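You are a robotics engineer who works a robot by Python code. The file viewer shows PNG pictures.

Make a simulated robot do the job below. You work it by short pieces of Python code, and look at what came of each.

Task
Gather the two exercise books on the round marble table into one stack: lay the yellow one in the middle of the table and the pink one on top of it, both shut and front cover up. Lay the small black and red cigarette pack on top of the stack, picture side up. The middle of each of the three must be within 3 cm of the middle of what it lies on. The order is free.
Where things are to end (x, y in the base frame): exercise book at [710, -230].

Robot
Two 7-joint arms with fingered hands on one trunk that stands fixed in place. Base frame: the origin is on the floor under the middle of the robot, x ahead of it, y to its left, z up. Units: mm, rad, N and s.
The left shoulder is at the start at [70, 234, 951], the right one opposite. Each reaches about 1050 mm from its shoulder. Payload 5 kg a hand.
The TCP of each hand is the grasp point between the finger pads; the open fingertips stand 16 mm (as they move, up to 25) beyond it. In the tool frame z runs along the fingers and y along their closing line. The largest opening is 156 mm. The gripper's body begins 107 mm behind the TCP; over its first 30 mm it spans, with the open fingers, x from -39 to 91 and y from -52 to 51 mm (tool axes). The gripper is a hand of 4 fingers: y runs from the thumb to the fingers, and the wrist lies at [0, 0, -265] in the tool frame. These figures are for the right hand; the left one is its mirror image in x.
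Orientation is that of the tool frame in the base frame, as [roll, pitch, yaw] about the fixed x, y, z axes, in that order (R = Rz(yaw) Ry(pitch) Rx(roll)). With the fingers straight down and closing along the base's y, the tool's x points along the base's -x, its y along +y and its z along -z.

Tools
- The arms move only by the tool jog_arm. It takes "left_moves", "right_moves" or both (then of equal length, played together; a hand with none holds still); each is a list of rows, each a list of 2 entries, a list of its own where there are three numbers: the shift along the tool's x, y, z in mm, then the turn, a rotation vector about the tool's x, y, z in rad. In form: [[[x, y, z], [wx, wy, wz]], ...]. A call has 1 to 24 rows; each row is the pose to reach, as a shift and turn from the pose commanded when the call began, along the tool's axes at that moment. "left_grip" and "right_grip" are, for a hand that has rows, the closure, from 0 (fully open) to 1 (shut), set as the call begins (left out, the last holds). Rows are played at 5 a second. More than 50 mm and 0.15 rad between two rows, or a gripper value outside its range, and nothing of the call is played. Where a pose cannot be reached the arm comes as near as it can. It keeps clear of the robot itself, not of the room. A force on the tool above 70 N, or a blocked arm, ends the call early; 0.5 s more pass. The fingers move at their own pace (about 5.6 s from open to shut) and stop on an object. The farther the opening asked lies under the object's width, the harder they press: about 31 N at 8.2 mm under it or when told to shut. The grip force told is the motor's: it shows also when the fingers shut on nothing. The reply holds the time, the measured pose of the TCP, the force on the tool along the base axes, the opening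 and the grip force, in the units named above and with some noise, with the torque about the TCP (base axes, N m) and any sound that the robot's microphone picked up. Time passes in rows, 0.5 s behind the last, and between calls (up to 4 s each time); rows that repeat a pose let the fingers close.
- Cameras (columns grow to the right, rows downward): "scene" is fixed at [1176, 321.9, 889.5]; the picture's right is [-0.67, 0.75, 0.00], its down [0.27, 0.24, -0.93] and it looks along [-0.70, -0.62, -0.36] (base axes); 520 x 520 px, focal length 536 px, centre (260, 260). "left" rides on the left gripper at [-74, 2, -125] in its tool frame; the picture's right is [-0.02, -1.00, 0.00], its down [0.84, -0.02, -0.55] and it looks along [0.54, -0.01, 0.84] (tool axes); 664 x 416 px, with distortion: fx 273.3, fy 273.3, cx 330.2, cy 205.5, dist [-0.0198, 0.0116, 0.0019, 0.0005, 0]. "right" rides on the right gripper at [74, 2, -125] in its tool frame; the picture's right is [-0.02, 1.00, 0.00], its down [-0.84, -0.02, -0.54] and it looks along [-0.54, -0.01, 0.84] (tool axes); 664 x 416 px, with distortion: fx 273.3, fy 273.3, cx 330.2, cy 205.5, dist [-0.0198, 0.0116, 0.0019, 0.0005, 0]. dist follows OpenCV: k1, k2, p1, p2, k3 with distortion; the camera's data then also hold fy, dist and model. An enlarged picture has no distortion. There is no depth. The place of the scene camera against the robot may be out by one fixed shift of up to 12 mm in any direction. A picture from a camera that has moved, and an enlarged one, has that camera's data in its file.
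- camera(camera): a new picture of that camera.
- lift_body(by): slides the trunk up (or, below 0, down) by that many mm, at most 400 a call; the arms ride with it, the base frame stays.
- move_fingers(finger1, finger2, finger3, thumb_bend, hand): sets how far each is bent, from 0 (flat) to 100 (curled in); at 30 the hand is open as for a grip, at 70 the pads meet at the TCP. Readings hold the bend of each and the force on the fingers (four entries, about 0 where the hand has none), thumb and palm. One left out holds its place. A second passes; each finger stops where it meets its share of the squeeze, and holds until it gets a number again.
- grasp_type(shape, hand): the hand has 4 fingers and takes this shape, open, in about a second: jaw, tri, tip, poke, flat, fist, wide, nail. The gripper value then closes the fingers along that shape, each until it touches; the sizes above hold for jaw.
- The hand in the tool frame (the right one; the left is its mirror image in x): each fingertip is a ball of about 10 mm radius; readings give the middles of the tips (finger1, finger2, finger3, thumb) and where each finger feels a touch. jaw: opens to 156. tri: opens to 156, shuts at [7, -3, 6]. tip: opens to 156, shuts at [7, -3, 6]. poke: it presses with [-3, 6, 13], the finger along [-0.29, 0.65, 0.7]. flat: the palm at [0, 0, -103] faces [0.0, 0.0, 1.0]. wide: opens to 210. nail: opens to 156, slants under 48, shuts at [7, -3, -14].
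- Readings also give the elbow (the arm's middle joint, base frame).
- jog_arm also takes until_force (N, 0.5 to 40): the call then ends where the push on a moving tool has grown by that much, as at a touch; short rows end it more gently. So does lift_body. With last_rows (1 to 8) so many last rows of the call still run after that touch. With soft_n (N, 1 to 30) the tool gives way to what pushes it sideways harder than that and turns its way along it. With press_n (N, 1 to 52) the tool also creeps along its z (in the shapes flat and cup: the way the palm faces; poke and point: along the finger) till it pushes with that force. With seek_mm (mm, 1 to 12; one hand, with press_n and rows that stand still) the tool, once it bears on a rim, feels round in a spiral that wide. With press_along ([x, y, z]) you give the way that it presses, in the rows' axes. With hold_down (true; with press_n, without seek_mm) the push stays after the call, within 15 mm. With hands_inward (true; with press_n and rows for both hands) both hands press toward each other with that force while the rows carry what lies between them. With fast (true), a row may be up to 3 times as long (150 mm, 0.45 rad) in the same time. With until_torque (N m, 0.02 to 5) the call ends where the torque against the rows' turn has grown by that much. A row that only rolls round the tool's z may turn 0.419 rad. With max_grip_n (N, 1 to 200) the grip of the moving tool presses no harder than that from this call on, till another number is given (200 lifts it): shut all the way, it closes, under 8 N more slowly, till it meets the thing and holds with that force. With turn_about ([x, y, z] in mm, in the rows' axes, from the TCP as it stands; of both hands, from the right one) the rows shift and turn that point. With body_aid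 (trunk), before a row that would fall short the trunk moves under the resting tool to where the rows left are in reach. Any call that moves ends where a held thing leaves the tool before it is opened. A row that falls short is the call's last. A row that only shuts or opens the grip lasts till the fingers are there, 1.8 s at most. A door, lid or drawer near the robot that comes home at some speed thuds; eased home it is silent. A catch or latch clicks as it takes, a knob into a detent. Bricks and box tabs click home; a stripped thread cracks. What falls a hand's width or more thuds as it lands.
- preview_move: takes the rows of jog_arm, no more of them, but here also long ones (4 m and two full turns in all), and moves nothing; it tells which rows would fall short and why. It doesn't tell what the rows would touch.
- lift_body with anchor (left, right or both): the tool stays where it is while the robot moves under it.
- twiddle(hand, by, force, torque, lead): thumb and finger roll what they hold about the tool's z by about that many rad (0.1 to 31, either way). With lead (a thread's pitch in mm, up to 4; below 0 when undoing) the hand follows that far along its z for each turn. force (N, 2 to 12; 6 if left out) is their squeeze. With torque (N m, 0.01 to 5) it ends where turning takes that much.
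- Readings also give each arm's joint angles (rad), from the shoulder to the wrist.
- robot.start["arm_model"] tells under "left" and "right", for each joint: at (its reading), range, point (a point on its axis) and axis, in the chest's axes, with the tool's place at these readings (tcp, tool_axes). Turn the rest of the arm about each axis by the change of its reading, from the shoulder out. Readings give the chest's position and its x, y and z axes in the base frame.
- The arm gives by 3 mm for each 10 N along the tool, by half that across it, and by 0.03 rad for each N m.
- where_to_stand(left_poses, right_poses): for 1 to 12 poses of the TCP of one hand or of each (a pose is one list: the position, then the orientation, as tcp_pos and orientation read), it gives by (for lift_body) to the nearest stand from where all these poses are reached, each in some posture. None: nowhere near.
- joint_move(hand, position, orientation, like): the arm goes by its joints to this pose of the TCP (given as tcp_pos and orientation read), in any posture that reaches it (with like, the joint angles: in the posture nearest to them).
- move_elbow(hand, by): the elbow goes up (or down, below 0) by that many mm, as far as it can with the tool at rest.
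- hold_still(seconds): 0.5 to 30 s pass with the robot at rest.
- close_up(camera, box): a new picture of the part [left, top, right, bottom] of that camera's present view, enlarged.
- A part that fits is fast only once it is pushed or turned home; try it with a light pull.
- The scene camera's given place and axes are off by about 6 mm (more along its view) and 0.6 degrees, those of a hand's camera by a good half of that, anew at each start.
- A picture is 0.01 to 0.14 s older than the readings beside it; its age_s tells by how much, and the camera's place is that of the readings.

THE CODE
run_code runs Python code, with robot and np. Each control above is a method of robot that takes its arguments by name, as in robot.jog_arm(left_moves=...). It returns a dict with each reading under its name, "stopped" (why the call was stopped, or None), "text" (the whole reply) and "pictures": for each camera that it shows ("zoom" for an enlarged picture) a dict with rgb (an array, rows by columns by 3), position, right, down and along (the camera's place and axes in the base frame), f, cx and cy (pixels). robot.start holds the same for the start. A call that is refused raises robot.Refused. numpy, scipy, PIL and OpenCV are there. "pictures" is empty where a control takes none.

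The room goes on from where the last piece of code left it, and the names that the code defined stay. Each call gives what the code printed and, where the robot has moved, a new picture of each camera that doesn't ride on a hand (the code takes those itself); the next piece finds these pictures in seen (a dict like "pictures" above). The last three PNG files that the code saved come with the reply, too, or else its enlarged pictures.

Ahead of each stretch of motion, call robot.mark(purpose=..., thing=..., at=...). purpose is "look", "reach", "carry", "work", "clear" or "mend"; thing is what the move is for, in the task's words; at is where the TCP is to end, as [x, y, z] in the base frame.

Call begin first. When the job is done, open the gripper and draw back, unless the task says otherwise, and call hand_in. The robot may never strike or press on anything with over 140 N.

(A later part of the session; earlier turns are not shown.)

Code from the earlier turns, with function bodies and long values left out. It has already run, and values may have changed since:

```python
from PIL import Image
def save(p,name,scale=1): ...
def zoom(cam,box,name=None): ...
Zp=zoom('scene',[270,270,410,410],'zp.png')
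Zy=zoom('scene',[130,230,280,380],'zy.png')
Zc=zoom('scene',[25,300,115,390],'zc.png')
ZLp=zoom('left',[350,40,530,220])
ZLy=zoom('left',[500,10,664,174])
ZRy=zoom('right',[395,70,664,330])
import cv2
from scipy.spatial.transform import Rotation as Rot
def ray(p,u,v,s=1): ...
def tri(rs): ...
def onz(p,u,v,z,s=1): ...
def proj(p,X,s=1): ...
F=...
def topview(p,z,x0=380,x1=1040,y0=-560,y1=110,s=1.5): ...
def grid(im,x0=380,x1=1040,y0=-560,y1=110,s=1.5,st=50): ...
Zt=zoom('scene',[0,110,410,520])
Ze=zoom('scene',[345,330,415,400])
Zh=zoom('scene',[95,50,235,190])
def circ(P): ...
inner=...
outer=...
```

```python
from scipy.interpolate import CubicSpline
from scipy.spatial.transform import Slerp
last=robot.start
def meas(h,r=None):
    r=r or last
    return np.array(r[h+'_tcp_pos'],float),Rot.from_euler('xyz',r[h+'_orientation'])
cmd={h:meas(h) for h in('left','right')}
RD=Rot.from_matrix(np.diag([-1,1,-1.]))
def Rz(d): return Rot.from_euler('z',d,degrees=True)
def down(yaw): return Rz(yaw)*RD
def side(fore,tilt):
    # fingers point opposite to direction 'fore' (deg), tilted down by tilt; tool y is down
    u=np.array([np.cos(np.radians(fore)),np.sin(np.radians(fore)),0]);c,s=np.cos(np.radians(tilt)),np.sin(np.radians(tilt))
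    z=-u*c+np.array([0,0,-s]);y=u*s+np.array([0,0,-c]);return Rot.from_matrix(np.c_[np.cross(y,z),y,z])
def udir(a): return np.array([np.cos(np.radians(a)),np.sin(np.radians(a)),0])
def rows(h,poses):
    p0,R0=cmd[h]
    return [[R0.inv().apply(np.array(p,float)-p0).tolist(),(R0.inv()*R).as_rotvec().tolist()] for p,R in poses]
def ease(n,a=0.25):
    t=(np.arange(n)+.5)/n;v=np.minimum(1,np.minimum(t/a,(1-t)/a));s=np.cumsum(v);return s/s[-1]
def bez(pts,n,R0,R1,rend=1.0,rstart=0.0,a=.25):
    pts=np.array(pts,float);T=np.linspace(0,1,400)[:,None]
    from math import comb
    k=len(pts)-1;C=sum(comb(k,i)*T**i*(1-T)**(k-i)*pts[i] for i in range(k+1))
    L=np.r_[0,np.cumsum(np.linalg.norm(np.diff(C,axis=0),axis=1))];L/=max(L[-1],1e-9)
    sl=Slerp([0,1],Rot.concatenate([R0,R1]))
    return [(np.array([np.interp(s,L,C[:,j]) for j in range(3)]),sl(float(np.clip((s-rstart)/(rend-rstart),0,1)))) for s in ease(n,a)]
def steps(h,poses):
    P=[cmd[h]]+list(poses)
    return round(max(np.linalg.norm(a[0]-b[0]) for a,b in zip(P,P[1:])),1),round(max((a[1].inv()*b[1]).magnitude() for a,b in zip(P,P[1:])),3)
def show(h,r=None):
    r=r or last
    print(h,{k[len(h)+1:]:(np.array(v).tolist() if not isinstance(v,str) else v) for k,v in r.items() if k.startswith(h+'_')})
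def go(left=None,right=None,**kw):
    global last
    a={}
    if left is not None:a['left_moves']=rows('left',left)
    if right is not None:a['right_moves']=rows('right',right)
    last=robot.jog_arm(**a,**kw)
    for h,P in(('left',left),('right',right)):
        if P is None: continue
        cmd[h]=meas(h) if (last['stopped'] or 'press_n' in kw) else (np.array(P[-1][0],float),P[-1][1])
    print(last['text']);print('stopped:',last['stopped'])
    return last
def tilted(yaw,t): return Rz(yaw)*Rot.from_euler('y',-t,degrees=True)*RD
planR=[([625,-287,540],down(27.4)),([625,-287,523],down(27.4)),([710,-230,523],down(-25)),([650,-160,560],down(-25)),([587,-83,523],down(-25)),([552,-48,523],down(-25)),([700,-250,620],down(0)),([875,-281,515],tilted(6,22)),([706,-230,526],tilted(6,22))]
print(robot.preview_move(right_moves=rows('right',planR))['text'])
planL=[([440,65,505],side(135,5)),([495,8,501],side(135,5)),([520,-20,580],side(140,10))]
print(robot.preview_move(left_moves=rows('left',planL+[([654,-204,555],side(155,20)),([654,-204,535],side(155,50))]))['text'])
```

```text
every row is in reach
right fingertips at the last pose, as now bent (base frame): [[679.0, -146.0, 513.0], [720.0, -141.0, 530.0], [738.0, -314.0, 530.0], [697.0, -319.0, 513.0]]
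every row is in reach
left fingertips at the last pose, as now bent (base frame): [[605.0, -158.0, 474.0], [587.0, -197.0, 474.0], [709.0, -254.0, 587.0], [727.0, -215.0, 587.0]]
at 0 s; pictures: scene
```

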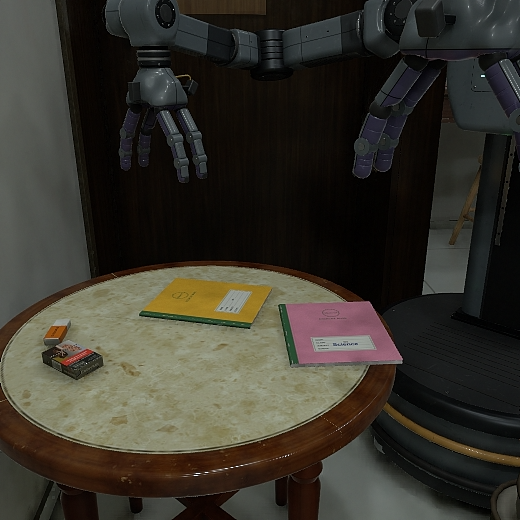

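```python
p0,R0_=cmd['right'];T=np.array([625,-287,540.])
P=bez([p0,[600,-345,660],T+[0,0,50],T],11,R0_,down(27.4),rend=.85)
print(steps('right',P))
robot.mark(purpose='reach',thing='yellow exercise book',at=[625,-287,523])
go(right=P,right_grip=0.23)
R1=robot.camera(camera='right')['pictures']['right'];save(R1,'r.png',2)
```

```text
(np.float64(35.1), 0.068)
time: 2.6
left_tcp_pos: [639.4, 106.9, 774.7]
left_orientation: [-3.14, -0.001, -3.141]
left_ft_force: [0.1, 0.1, -0.3]
left_torque: [0.05, 0.03, 0.02]
left_width: 155.8
left_grip_force: 0.2
left_shape: jaw
left_bend: [30.0, 30.0, 30.0, 30.0]
left_finger forces: [0.0, 0.0, 0.0, 0.0, 0.0, 0.1]
left_fingertips: [[-21.7, 88.1, 6.2], [21.9, 87.7, 6.0], [21.6, -88.4, 6.0], [-22.4, -88.1, 5.8]]
left_joint angles: [1.658, 0.665, -1.492, 1.436, -1.518, 1.71, -0.792]
left_elbow: [367.7, 424.6, 976.6]
right_tcp_pos: [624.8, -286.0, 541.2]
right_orientation: [-3.139, 0.004, -2.66]
right_ft_force: [-0.5, 0.0, -0.2]
right_torque: [0.03, 0.0, 0.03]
right_width: 117.8
right_grip_force: 0.1
right_shape: jaw
right_bend: [39.0, 39.0, 39.0, 40.0]
right_finger forces: [0.1, 0.0, 0.0, 0.0, 0.0, 0.1]
right_fingertips: [[21.9, 69.8, 7.3], [-21.7, 69.4, 7.0], [-21.6, -68.8, 7.3], [21.5, -70.0, 6.5]]
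right_joint angles: [0.675, 0.829, -0.644, 1.518, -2.14, 1.695, 1.47]
right_elbow: [250.2, -478.5, 768.6]
right joints allow a turn about the tool's z of: [1.92, -4.538]
trunk travel left (down, up): [-337.0, 603.0]
chest position: [-0.1, 0.6, 950.5]
chest axes: [[1.0, 0.0, -0.0002], [0.0, 1.0, 0.0001], [0.0002, -0.0001, 1.0]]
stopped: None
at 3 s; pictures: scene, r.png
```

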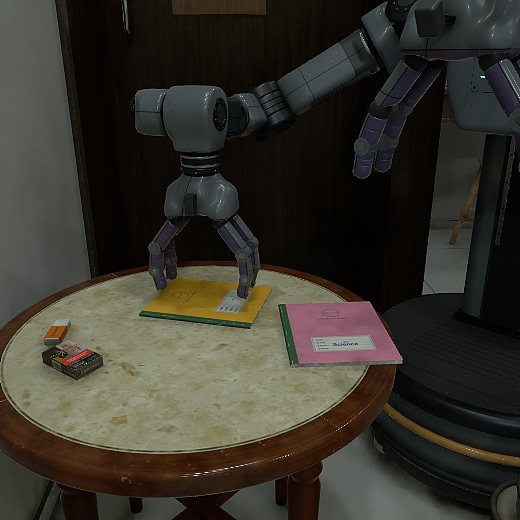

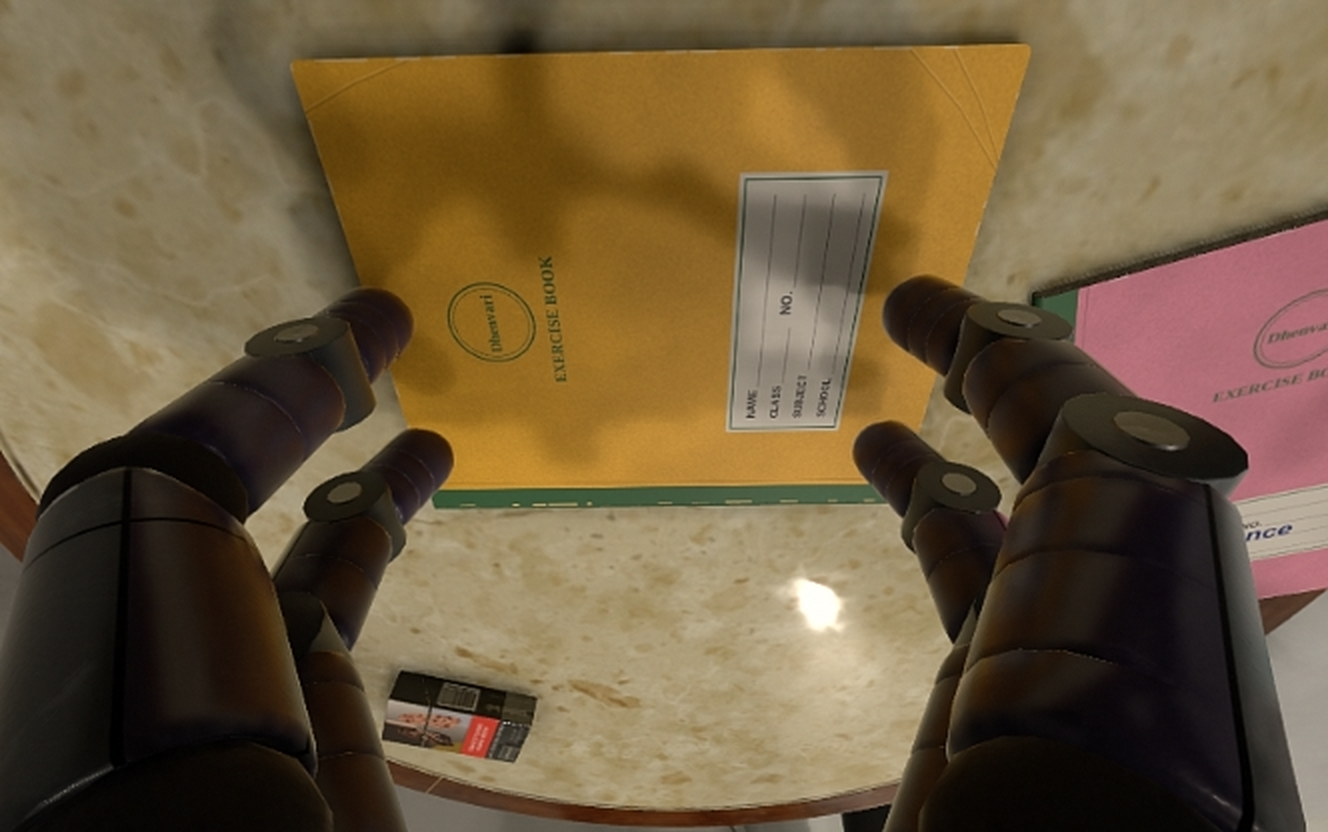

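```python
for z in(502,504):
    C=[onz(R1,u,v,z,2) for u,v in[(291,60),(1031,43),(433,508)]];print(C,np.linalg.norm(C[0]-C[1]),np.linalg.norm(C[0]-C[2]),(C[1]+C[2])/2)
print(tri([ray(R1,291,60,2),ray(ZRy,499,294,2)]),tri([ray(R1,1031,43,2),ray(ZRy,1029,49,2)]))
go(right=[([625,-287,z],down(27.4)) for z in(535,530,526,523,521,519,517,515,513)],until_force=3)
```

```text
[array([ 599.97, -402.65,  502.  ]), array([ 514.62, -236.59,  502.  ]), array([ 737.4 , -333.53,  502.  ])] 186.71660612196607 153.83701194004698 [ 626.01 -285.06  502.  ]
[array([ 599.46, -401.63,  504.  ]), array([ 515.15, -237.59,  504.  ]), array([ 735.22, -333.35,  504.  ])] 184.4381850588548 151.95980618116909 [ 625.18 -285.47  504.  ]
(array([ 600.35, -402.8 ,  502.02]), array([0.39, 0.39])) (array([ 515.69, -238.33,  503.65]), array([0.97, 0.97]))
time: 4.7
left_tcp_pos: [639.4, 106.9, 774.7]
left_orientation: [-3.14, -0.001, -3.141]
left_ft_force: [0.1, -0.5, 1.1]
left_torque: [0.0, 0.0, 0.02]
left_width: 155.8
left_grip_force: 0.1
left_shape: jaw
left_bend: [30.0, 30.0, 30.0, 30.0]
left_finger forces: [0.0, 0.0, 0.0, 0.2, 0.0, 0.0]
left_fingertips: [[-21.7, 88.1, 6.2], [21.9, 87.7, 6.0], [21.6, -88.4, 6.0], [-22.4, -88.1, 5.8]]
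left_joint angles: [1.658, 0.665, -1.492, 1.436, -1.518, 1.71, -0.792]
left_elbow: [367.7, 424.6, 976.6]
right_tcp_pos: [625.0, -287.5, 520.4]
right_orientation: [-3.141, 0.003, -2.663]
right_ft_force: [-0.7, 0.0, 0.9]
right_torque: [0.02, 0.06, 0.03]
right_width: 117.8
right_grip_force: 0.0
right_shape: jaw
right_bend: [39.0, 39.0, 39.0, 40.0]
right_finger forces: [0.8, 0.1, 0.0, 0.1, 0.0, 0.0]
right_fingertips: [[21.9, 69.8, 7.3], [-21.7, 69.4, 7.0], [-21.6, -68.8, 7.3], [21.5, -70.0, 6.5]]
right_touch: [[23.6, 73.8, 17.5], -, -, -]
right_joint angles: [0.656, 0.824, -0.656, 1.499, -2.152, 1.658, 1.461]
right_elbow: [246.9, -477.2, 764.4]
right joints allow a turn about the tool's z of: [1.92, -4.538]
trunk travel left (down, up): [-336.0, 604.0]
chest position: [-0.2, 0.7, 950.5]
chest axes: [[1.0, 0.0, -0.0001], [0.0, 1.0, 0.0], [0.0001, 0.0, 1.0]]
stopped in row 8 (right hand): the force on the tool changed by as much as was asked; the commanded pose now lies on the row's line, as far along as the tool got
stopped: stopped in row 8 (right hand): the force on the tool changed by as much as was asked; the commanded pose now lies on the row's line, as far along as the tool got
at 5 s; pictures: scene
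```

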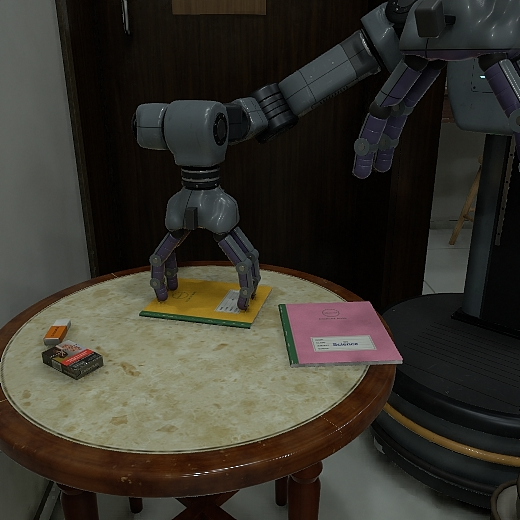

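```python
cmd['right']=(np.array([625,-287,520.4]),down(27.4))
P=[cmd['right']]+bez([[625,-287,520.4],[675,-280,520.4],[709,-231,520.4]],14,down(27.4),down(-25),rstart=.08)
n=udir(135)
cl=[]
for p,R in P:
    cs=[p+R.apply([a*76,b*92,0]) for a in(-1,1) for b in(-1,1)]
    cl.append(min((np.array([692.5,-58,0])-c)@n for c in cs))
print(np.round(cl),steps('right',P))
robot.mark(purpose='carry',thing='yellow exercise book',at=[709,-231,520])
go(right=P,press_n=8)
R2=robot.camera(camera='right')['pictures']['right'];save(R2,'r.png',2)
L2=robot.camera(camera='left')['pictures']['left'];save(L2,'l.png',2)
```

```text
[ 4.  4.  7.  9. 10. 12. 14. 16. 18. 20. 23. 26. 29. 31. 31.] (np.float64(9.8), 0.094)
time: 8.1
left_tcp_pos: [639.1, 107.1, 775.0]
left_orientation: [-3.14, -0.001, -3.141]
left_ft_force: [0.5, -0.3, 0.0]
left_torque: [0.02, 0.02, 0.0]
left_width: 155.8
left_grip_force: 0.1
left_shape: jaw
left_bend: [30.0, 30.0, 30.0, 30.0]
left_finger forces: [0.0, 0.1, 0.0, 0.0, 0.0, 0.0]
left_fingertips: [[-21.7, 88.1, 6.2], [21.9, 87.7, 6.0], [21.6, -88.4, 6.0], [-22.4, -88.1, 5.8]]
left_joint angles: [1.658, 0.665, -1.492, 1.436, -1.518, 1.71, -0.792]
left_elbow: [367.7, 424.6, 976.6]
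right_tcp_pos: [709.2, -233.2, 518.1]
right_orientation: [-3.123, 0.001, 2.707]
right_ft_force: [0.4, -2.7, 7.4]
right_torque: [-0.66, 0.12, 0.03]
right_width: 119.7
right_grip_force: 0.0
right_shape: jaw
right_bend: [40.0, 39.0, 38.0, 39.0]
right_finger forces: [0.0, 0.1, 7.8, 0.0, 0.0, 0.0]
right_fingertips: [[21.7, 69.2, 5.2], [-21.4, 69.7, 6.2], [-21.9, -72.0, 6.4], [22.6, -68.9, 5.8]]
right_touch: [-, -, [-21.0, -77.6, 15.0], -]
right_joint angles: [0.822, 0.515, -0.641, 1.162, -2.365, 1.703, 2.292]
right_elbow: [318.2, -389.0, 755.7]
right joints allow a turn about the tool's z of: [0.873, -5.411]
trunk travel left (down, up): [-336.0, 604.0]
chest position: [-0.6, 0.9, 950.6]
chest axes: [[1.0, -0.0001, 0.0004], [0.0001, 1.0, -0.0002], [-0.0004, 0.0002, 1.0]]
stopped: None
at 8 s; pictures: scene, r.png, l.png
```

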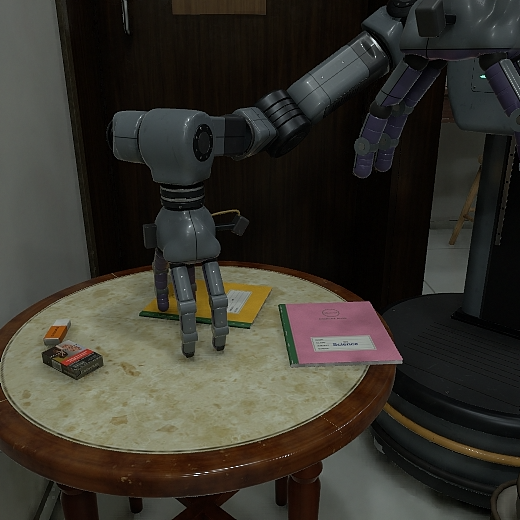

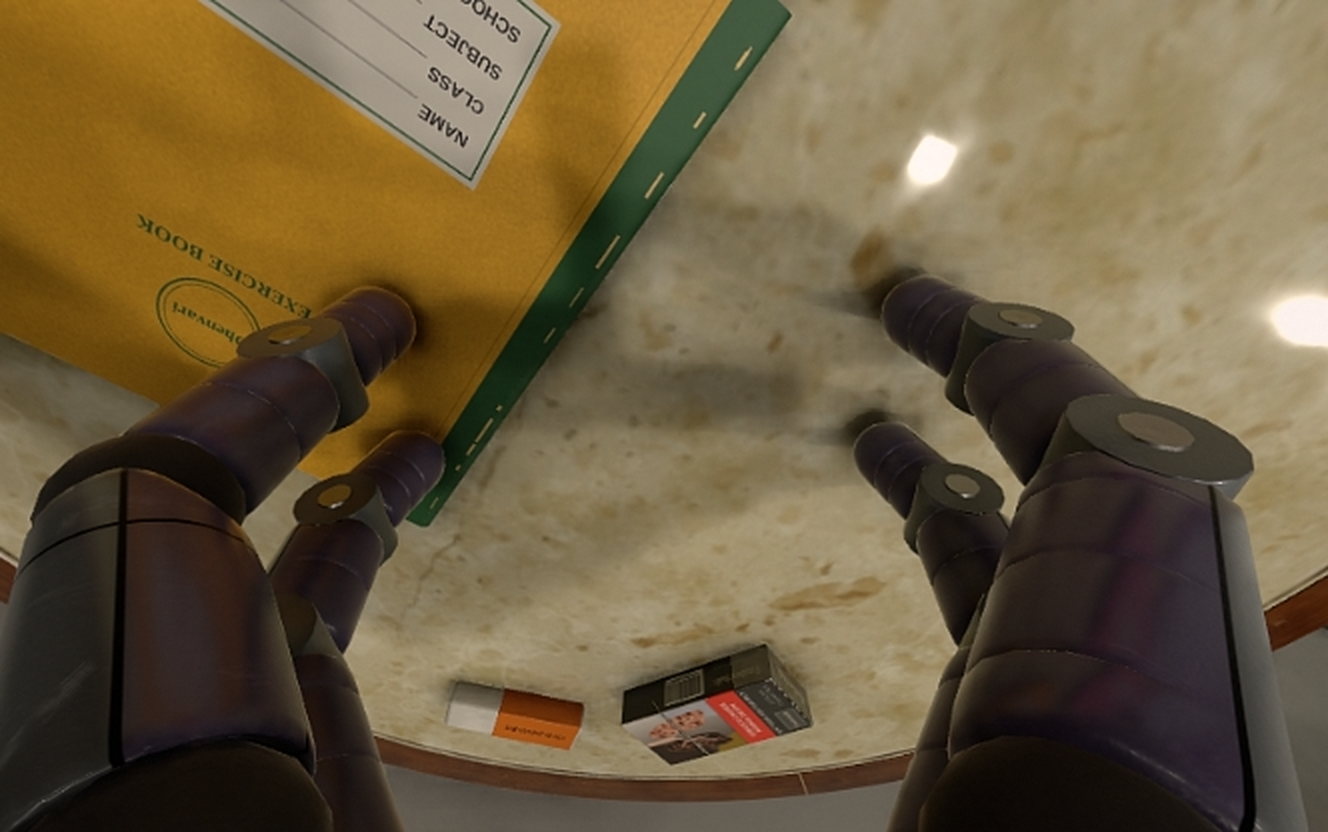

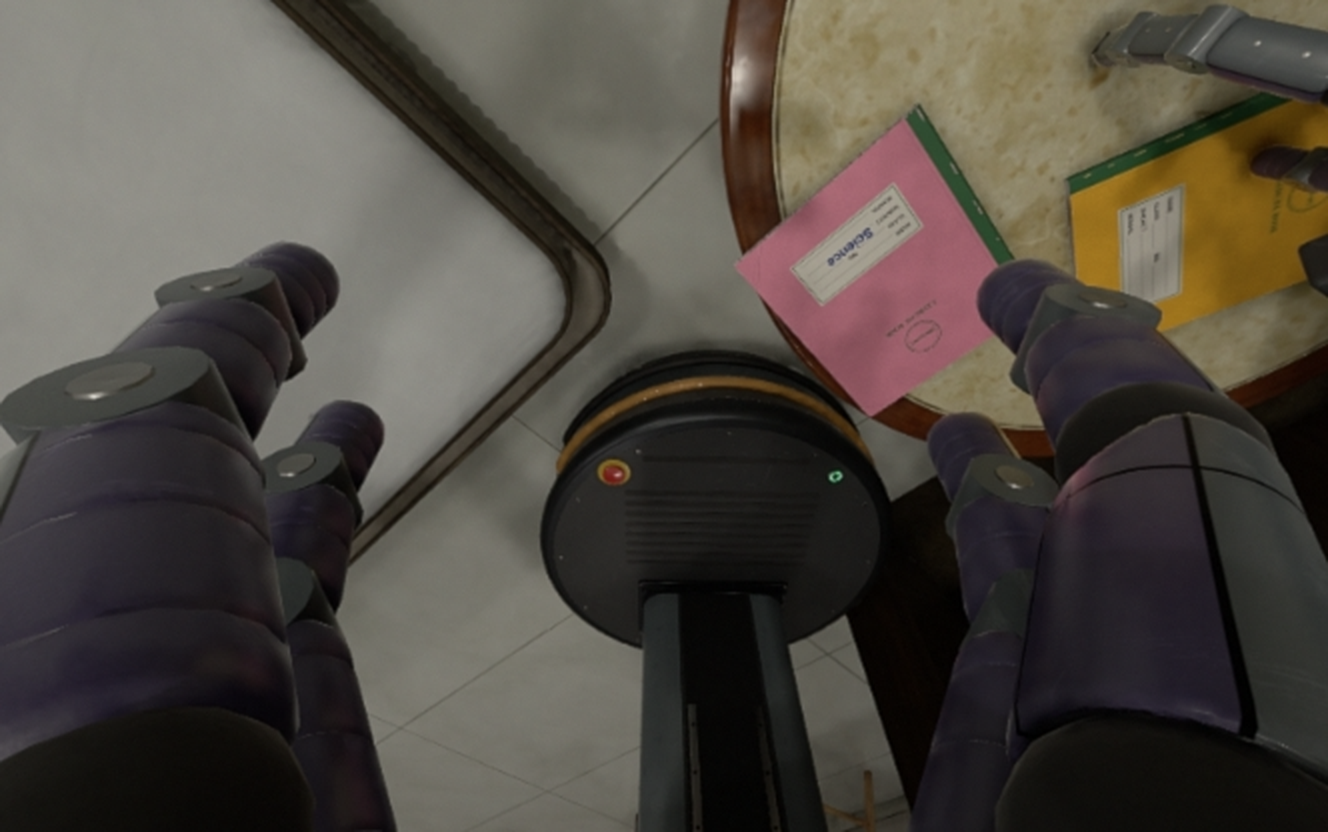

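```python
cmd['right']=(np.array([709,-231,516.0]),down(-25))
T=np.array([625.3,-285.7,536.])
P=bez([cmd['right'][0],[709,-231,560],T+[0,0,25],T],10,down(-25),down(27.2),rstart=.06)
print(steps('right',P))
robot.mark(purpose='mend',thing='yellow exercise book',at=[625,-286,505])
go(right=P,right_grip=0)
last=robot.grasp_type(shape='wide',hand='right');show('right')
R3=robot.camera(camera='right')['pictures']['right'];save(R3,'r.png',2)
```

```text
(np.float64(16.3), 0.128)
time: 10.3
left_tcp_pos: [639.4, 106.9, 774.8]
left_orientation: [-3.14, -0.001, -3.141]
left_ft_force: [-0.3, 1.1, 0.6]
left_torque: [0.01, -0.01, 0.01]
left_width: 155.8
left_grip_force: 0.1
left_shape: jaw
left_bend: [30.0, 30.0, 30.0, 30.0]
left_finger forces: [0.0, 0.0, 0.0, 0.0, 0.0, 0.0]
left_fingertips: [[-21.7, 88.1, 6.2], [21.9, 87.7, 6.0], [21.6, -88.4, 6.0], [-22.4, -88.1, 5.8]]
left_joint angles: [1.658, 0.665, -1.492, 1.436, -1.518, 1.71, -0.792]
left_elbow: [367.7, 424.6, 976.6]
right_tcp_pos: [625.8, -285.0, 532.7]
right_orientation: [-3.138, 0.001, -2.668]
right_ft_force: [0.3, -0.6, -0.2]
right_torque: [-0.02, 0.02, -0.02]
right_width: 155.5
right_grip_force: 0.2
right_shape: jaw
right_bend: [30.0, 30.0, 30.0, 30.0]
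right_finger forces: [0.0, 0.1, 0.0, 0.1, 0.0, 0.0]
right_fingertips: [[21.6, 87.7, 6.6], [-22.0, 88.5, 5.8], [-21.7, -88.6, 7.0], [22.0, -88.0, 5.8]]
right_joint angles: [0.688, 0.834, -0.681, 1.508, -2.129, 1.672, 1.482]
right_elbow: [249.7, -480.4, 772.8]
right joints allow a turn about the tool's z of: [1.92, -4.538]
trunk travel left (down, up): [-336.0, 604.0]
chest position: [-0.2, 0.5, 950.5]
chest axes: [[1.0, 0.0, -0.0001], [0.0, 1.0, 0.0002], [0.0001, -0.0002, 1.0]]
stopped: None
right {'tcp_pos': [626.1, -285.0, 532.8], 'orientation': [-3.138, 0.001, -2.67], 'ft_force': [0.3, 0.0, -0.7], 'torque': [0.04, 0.0, -0.01], 'width': 205.9, 'grip_force': 0.1, 'shape': 'wide', 'bend': [8.0, 8.0, 7.0, 0.0], 'finger forces': [0.1, 0.0, 0.0, 0.1, 0.1, 0.0], 'fingertips': [[22.3, 114.0, -9.1], [-22.1, 115.0, -9.8], [-21.9, -115.4, -11.0], [21.7, -116.1, -14.0]], 'joint angles': [0.689, 0.834, -0.681, 1.508, -2.129, 1.672, 1.484], 'elbow': [249.7, -480.4, 772.8]}
at 11 s; pictures: scene, r.png
```

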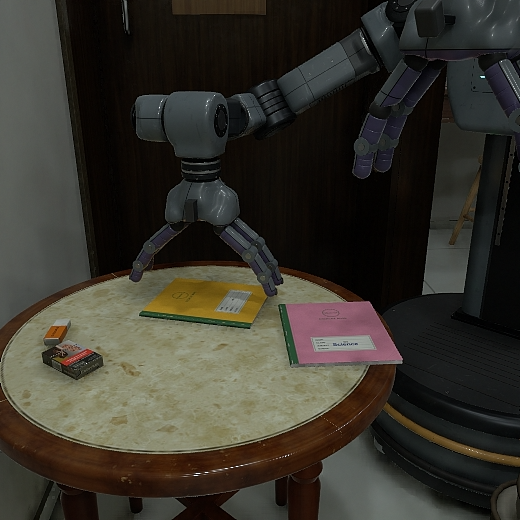

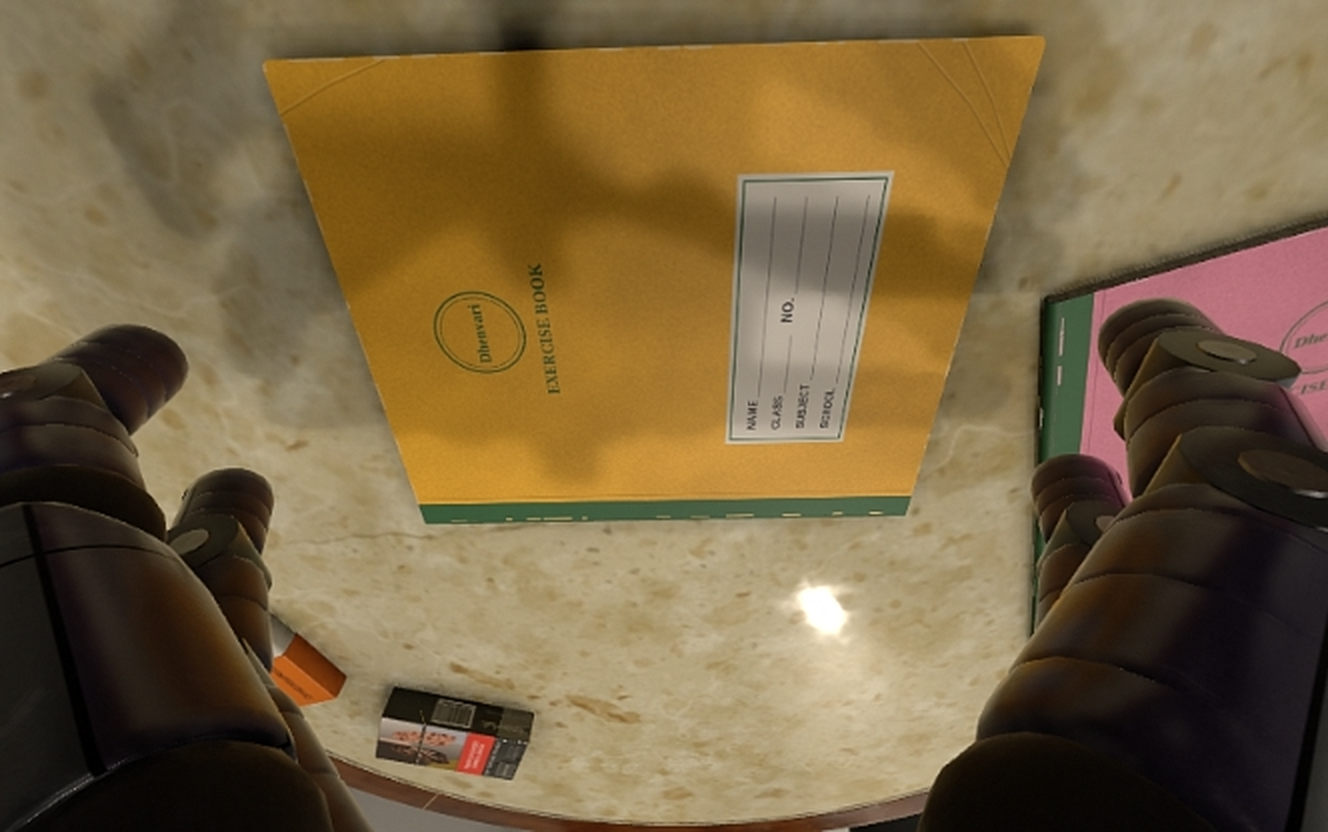

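```python
C=np.array([onz(R3,u,v,503,2) for u,v in[(263,60),(1046,36),(906,516),(425,523)]]);print(C,C.mean(0))
go(right=[([625.3,-285.7,z],down(27.2)) for z in(531,526,521,516,512,509,506,504,502,500,498)],right_grip=0.085,until_force=3)
R4=robot.camera(camera='right')['pictures']['right'];save(R4,'r.png',2)
Z=zoom('scene',[125,200,305,380]);save(Z,'z.png',2)
```

```text
[[ 598.94 -404.23  503.  ]
 [ 513.88 -238.16  503.  ]
 [ 650.48 -167.74  503.  ]
 [ 735.31 -334.6   503.  ]] [ 624.65 -286.18  503.  ]
time: 13.8
left_tcp_pos: [639.3, 107.0, 774.7]
left_orientation: [-3.14, -0.001, -3.141]
left_ft_force: [-0.7, -1.3, 0.6]
left_torque: [0.01, 0.01, 0.0]
left_width: 155.8
left_grip_force: 0.1
left_shape: jaw
left_bend: [30.0, 30.0, 30.0, 30.0]
left_finger forces: [0.0, 0.1, 0.0, 0.0, 0.0, 0.0]
left_fingertips: [[-21.7, 88.1, 6.2], [21.9, 87.7, 6.0], [21.6, -88.4, 6.0], [-22.4, -88.1, 5.8]]
left_joint angles: [1.658, 0.665, -1.492, 1.436, -1.518, 1.71, -0.792]
left_elbow: [367.7, 424.6, 976.6]
right_tcp_pos: [624.7, -283.8, 502.4]
right_orientation: [-3.138, 0.001, -2.67]
right_ft_force: [0.3, 0.2, 2.5]
right_torque: [0.03, -0.01, 0.03]
right_width: 193.0
right_grip_force: 0.0
right_shape: wide
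right_bend: [16.0, 16.0, 16.0, 7.0]
right_finger forces: [0.4, 0.5, 0.4, 0.0, 0.3, 0.0]
right_fingertips: [[21.4, 105.6, -5.7], [-21.9, 105.9, -6.0], [-21.2, -106.1, -4.8], [22.5, -104.7, -6.2]]
right_touch: [[21.5, 106.5, 2.7], [-21.6, 104.9, 3.4], [-22.3, -105.7, 3.0], -]
right_joint angles: [0.66, 0.822, -0.698, 1.475, -2.149, 1.616, 1.473]
right_elbow: [246.3, -475.7, 763.9]
right joints allow a turn about the tool's z of: [1.92, -4.538]
trunk travel left (down, up): [-336.0, 604.0]
chest position: [-0.3, 0.7, 950.5]
chest axes: [[1.0, 0.0, 0.0], [0.0, 1.0, 0.0], [0.0, 0.0, 1.0]]
stopped in row 11 (right hand): the force on the tool changed by as much as was asked; the commanded pose now lies on the row's line, as far along as the tool got
stopped: stopped in row 11 (right hand): the force on the tool changed by as much as was asked; the commanded pose now lies on the row's line, as far along as the tool got
at 14 s; pictures: scene, r.png, z.png
```

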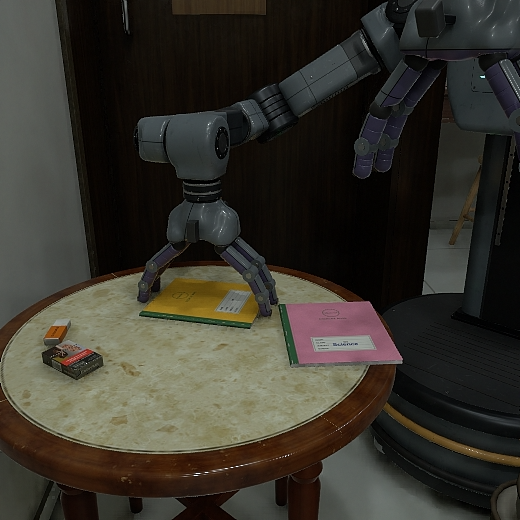

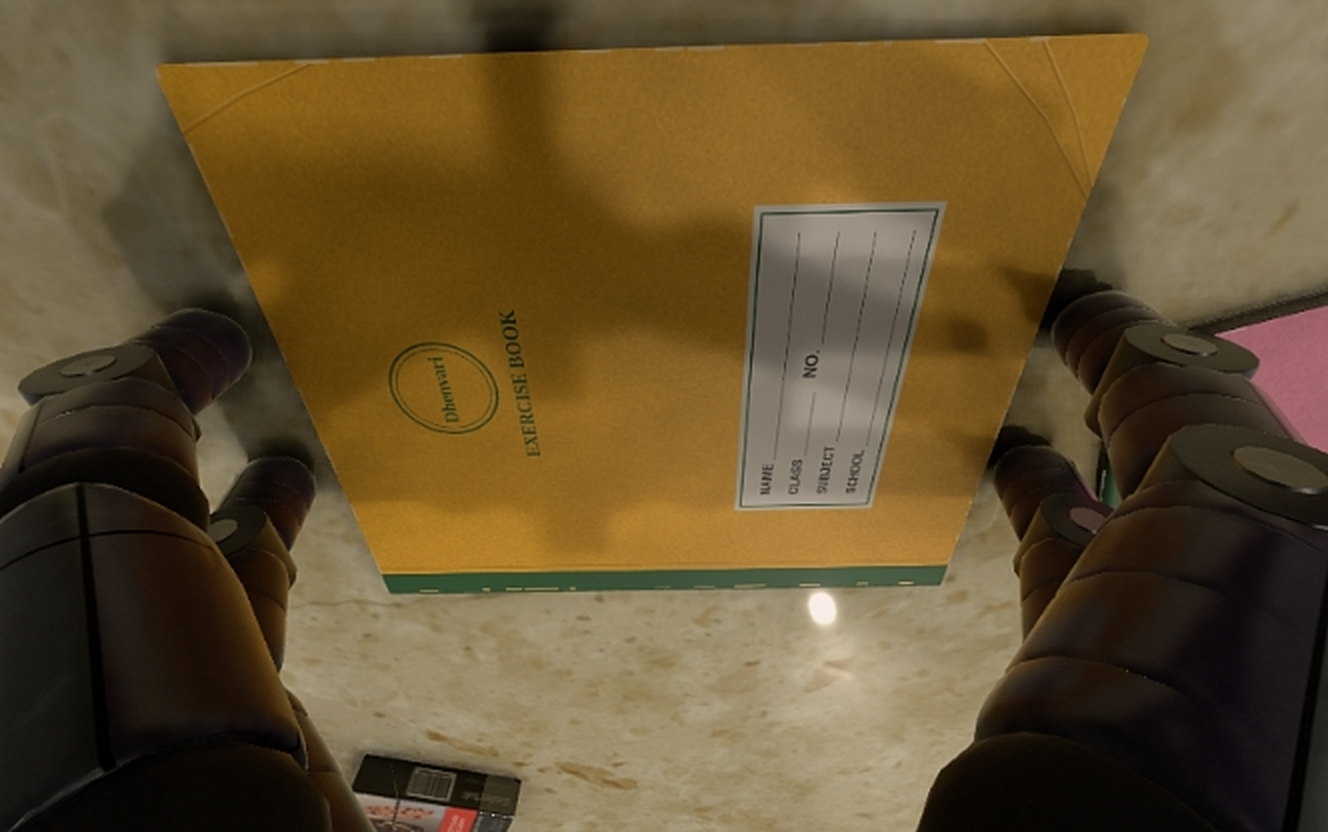

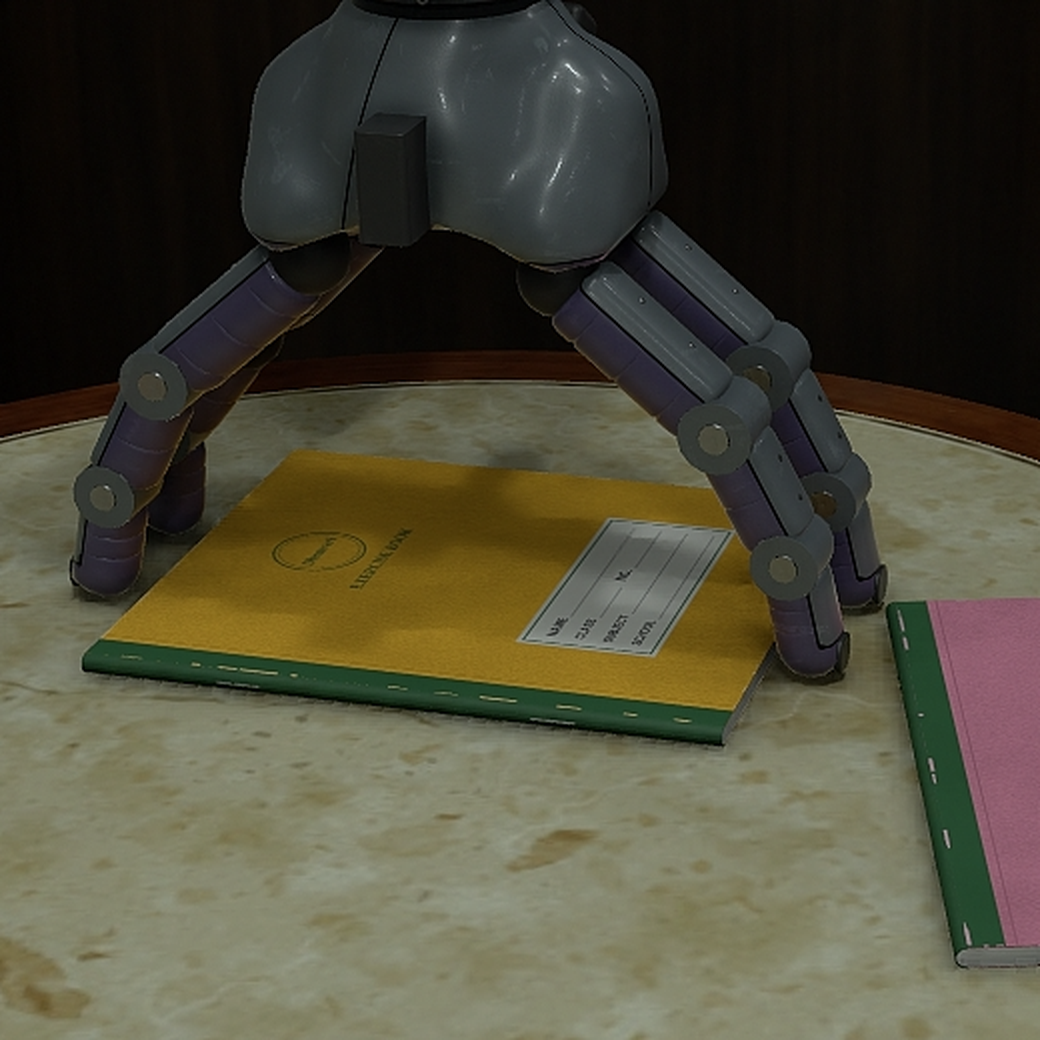

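```python
cmd['right']=(np.array([625.3,-285.7,502.2]),down(27.2))
go(right=[([625.6,-286.5,z],down(27.2)) for z in(503.5,504.6,505,505)],right_grip=0.175,max_grip_n=8,press_n=2)
R5=robot.camera(camera='right')['pictures']['right'];save(R5,'r.png',2)
Z=zoom('scene',[125,200,305,380]);save(Z,'z.png',2)
```

```text
time: 15.2
left_tcp_pos: [639.0, 107.1, 775.0]
left_orientation: [-3.139, -0.001, -3.141]
left_ft_force: [-0.1, 0.3, 0.7]
left_torque: [0.0, 0.0, -0.02]
left_width: 155.8
left_grip_force: 0.2
left_shape: jaw
left_bend: [30.0, 30.0, 30.0, 30.0]
left_finger forces: [0.1, 0.0, 0.0, 0.0, 0.1, 0.1]
left_fingertips: [[-21.7, 88.1, 6.2], [21.9, 87.7, 6.0], [21.6, -88.4, 6.0], [-22.4, -88.1, 5.8]]
left_joint angles: [1.658, 0.665, -1.492, 1.436, -1.518, 1.71, -0.792]
left_elbow: [367.7, 424.6, 976.6]
right_tcp_pos: [625.5, -285.3, 507.3]
right_orientation: [-3.138, 0.003, -2.67]
right_ft_force: [-0.9, 1.2, 6.0]
right_torque: [0.03, 0.02, 0.03]
right_width: 182.1
right_grip_force: 5.2
right_shape: wide
right_bend: [22.0, 22.0, 22.0, 15.0]
right_finger forces: [4.7, 4.7, 4.6, 0.0, 3.9, 0.0]
right_fingertips: [[21.4, 98.2, -0.3], [-22.0, 98.5, -0.8], [-21.7, -98.1, -0.1], [21.5, -97.6, -1.1]]
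right_touch: [[22.1, 92.8, 3.5], [-21.8, 92.0, 2.6], [-21.5, -91.1, 4.1], [21.6, -90.7, 3.9]]
right_joint angles: [0.665, 0.826, -0.695, 1.478, -2.145, 1.623, 1.471]
right_elbow: [247.1, -478.6, 764.7]
right joints allow a turn about the tool's z of: [1.92, -4.538]
trunk travel left (down, up): [-336.0, 604.0]
chest position: [0.7, 0.3, 950.3]
chest axes: [[1.0, 0.0, 0.0005], [0.0, 1.0, -0.0003], [-0.0005, 0.0003, 1.0]]
stopped: None
at 15 s; pictures: scene, r.png, z.png
```

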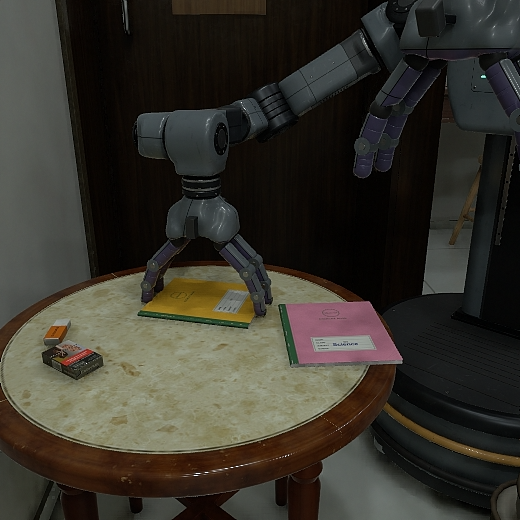

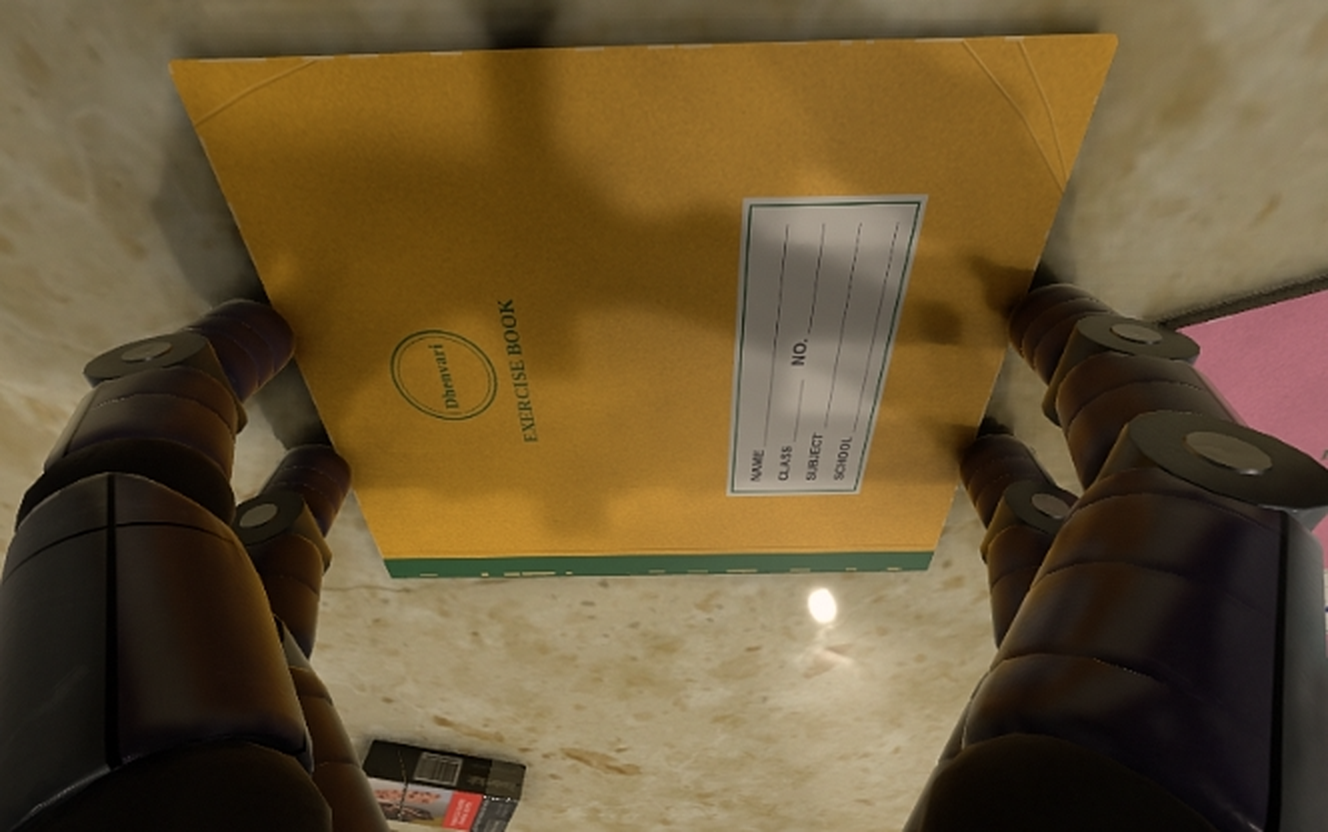

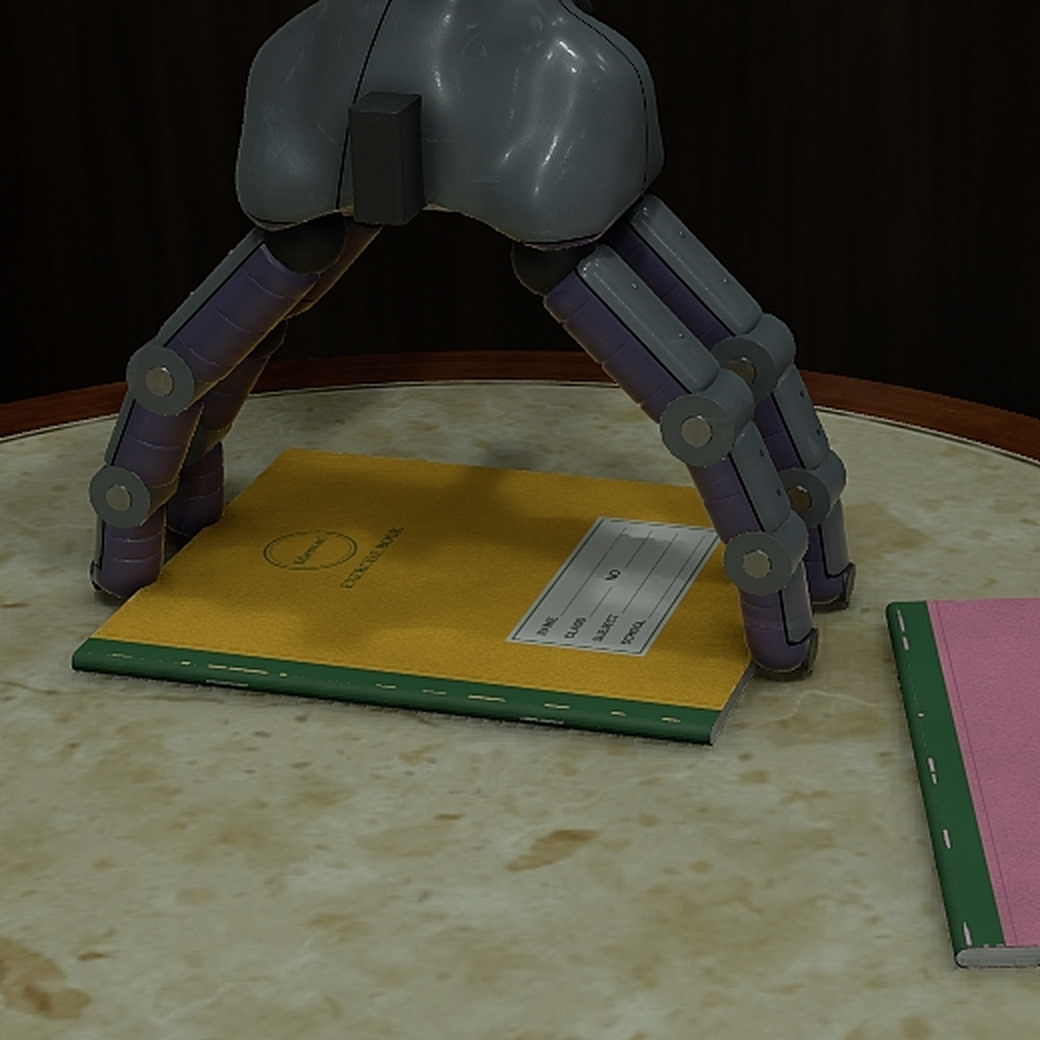

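```python
cmd['right']=(np.array([625.6,-286.5,505.6]),down(27.2))
robot.mark(purpose='carry',thing='yellow exercise book',at=[710,-230,507])
Za=zoom('scene',[195,260,285,350])
go(right=[([625.6,-286.5,z],down(27.2)) for z in(506.5,508,510,512,514)])
R6=robot.camera(camera='right')['pictures']['right'];save(R6,'r.png',2)
Z=zoom('scene',[125,200,305,380]);save(Z,'z.png',2)
Zb=zoom('scene',[195,260,285,350])
Image.fromarray(np.hstack([Za['rgb'],Zb['rgb']]).astype(np.uint8)).resize((1560,780),Image.LANCZOS).save('c.png')
```

```text
time: 16.6
left_tcp_pos: [639.2, 107.0, 775.0]
left_orientation: [-3.14, -0.001, -3.141]
left_ft_force: [1.0, 1.3, 0.8]
left_torque: [0.01, 0.0, 0.01]
left_width: 155.8
left_grip_force: 0.0
left_shape: jaw
left_bend: [30.0, 30.0, 30.0, 30.0]
left_finger forces: [0.0, 0.0, 0.0, 0.0, 0.0, 0.0]
left_fingertips: [[-21.7, 88.1, 6.2], [21.9, 87.7, 6.0], [21.6, -88.4, 6.0], [-22.4, -88.1, 5.8]]
left_joint angles: [1.658, 0.665, -1.492, 1.436, -1.518, 1.71, -0.792]
left_elbow: [367.7, 424.6, 976.6]
right_tcp_pos: [625.8, -285.1, 514.1]
right_orientation: [-3.138, 0.001, -2.67]
right_ft_force: [-0.6, -1.0, 4.1]
right_torque: [0.01, 0.01, -0.04]
right_width: 174.8
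right_grip_force: 7.8
right_shape: wide
right_bend: [26.0, 25.0, 26.0, 20.0]
right_finger forces: [1.4, 1.4, 1.9, 0.1, 0.7, 0.1]
right_fingertips: [[22.6, 93.3, 2.4], [-22.5, 94.6, 2.3], [-21.9, -93.4, 2.0], [22.1, -94.4, 1.7]]
right_touch: [[22.3, 90.7, 9.9], [-22.2, 92.3, 9.2], [-22.1, -91.6, 10.3], [21.6, -91.6, 10.1]]
right_joint angles: [0.672, 0.829, -0.693, 1.487, -2.14, 1.635, 1.477]
right_elbow: [250.1, -478.1, 769.2]
right joints allow a turn about the tool's z of: [1.92, -4.538]
trunk travel left (down, up): [-336.0, 604.0]
chest position: [0.9, 0.2, 950.3]
chest axes: [[1.0, 0.0, 0.0002], [0.0, 1.0, -0.0001], [-0.0002, 0.0001, 1.0]]
stopped: None
at 17 s; pictures: scene, r.png, z.png, c.png
```

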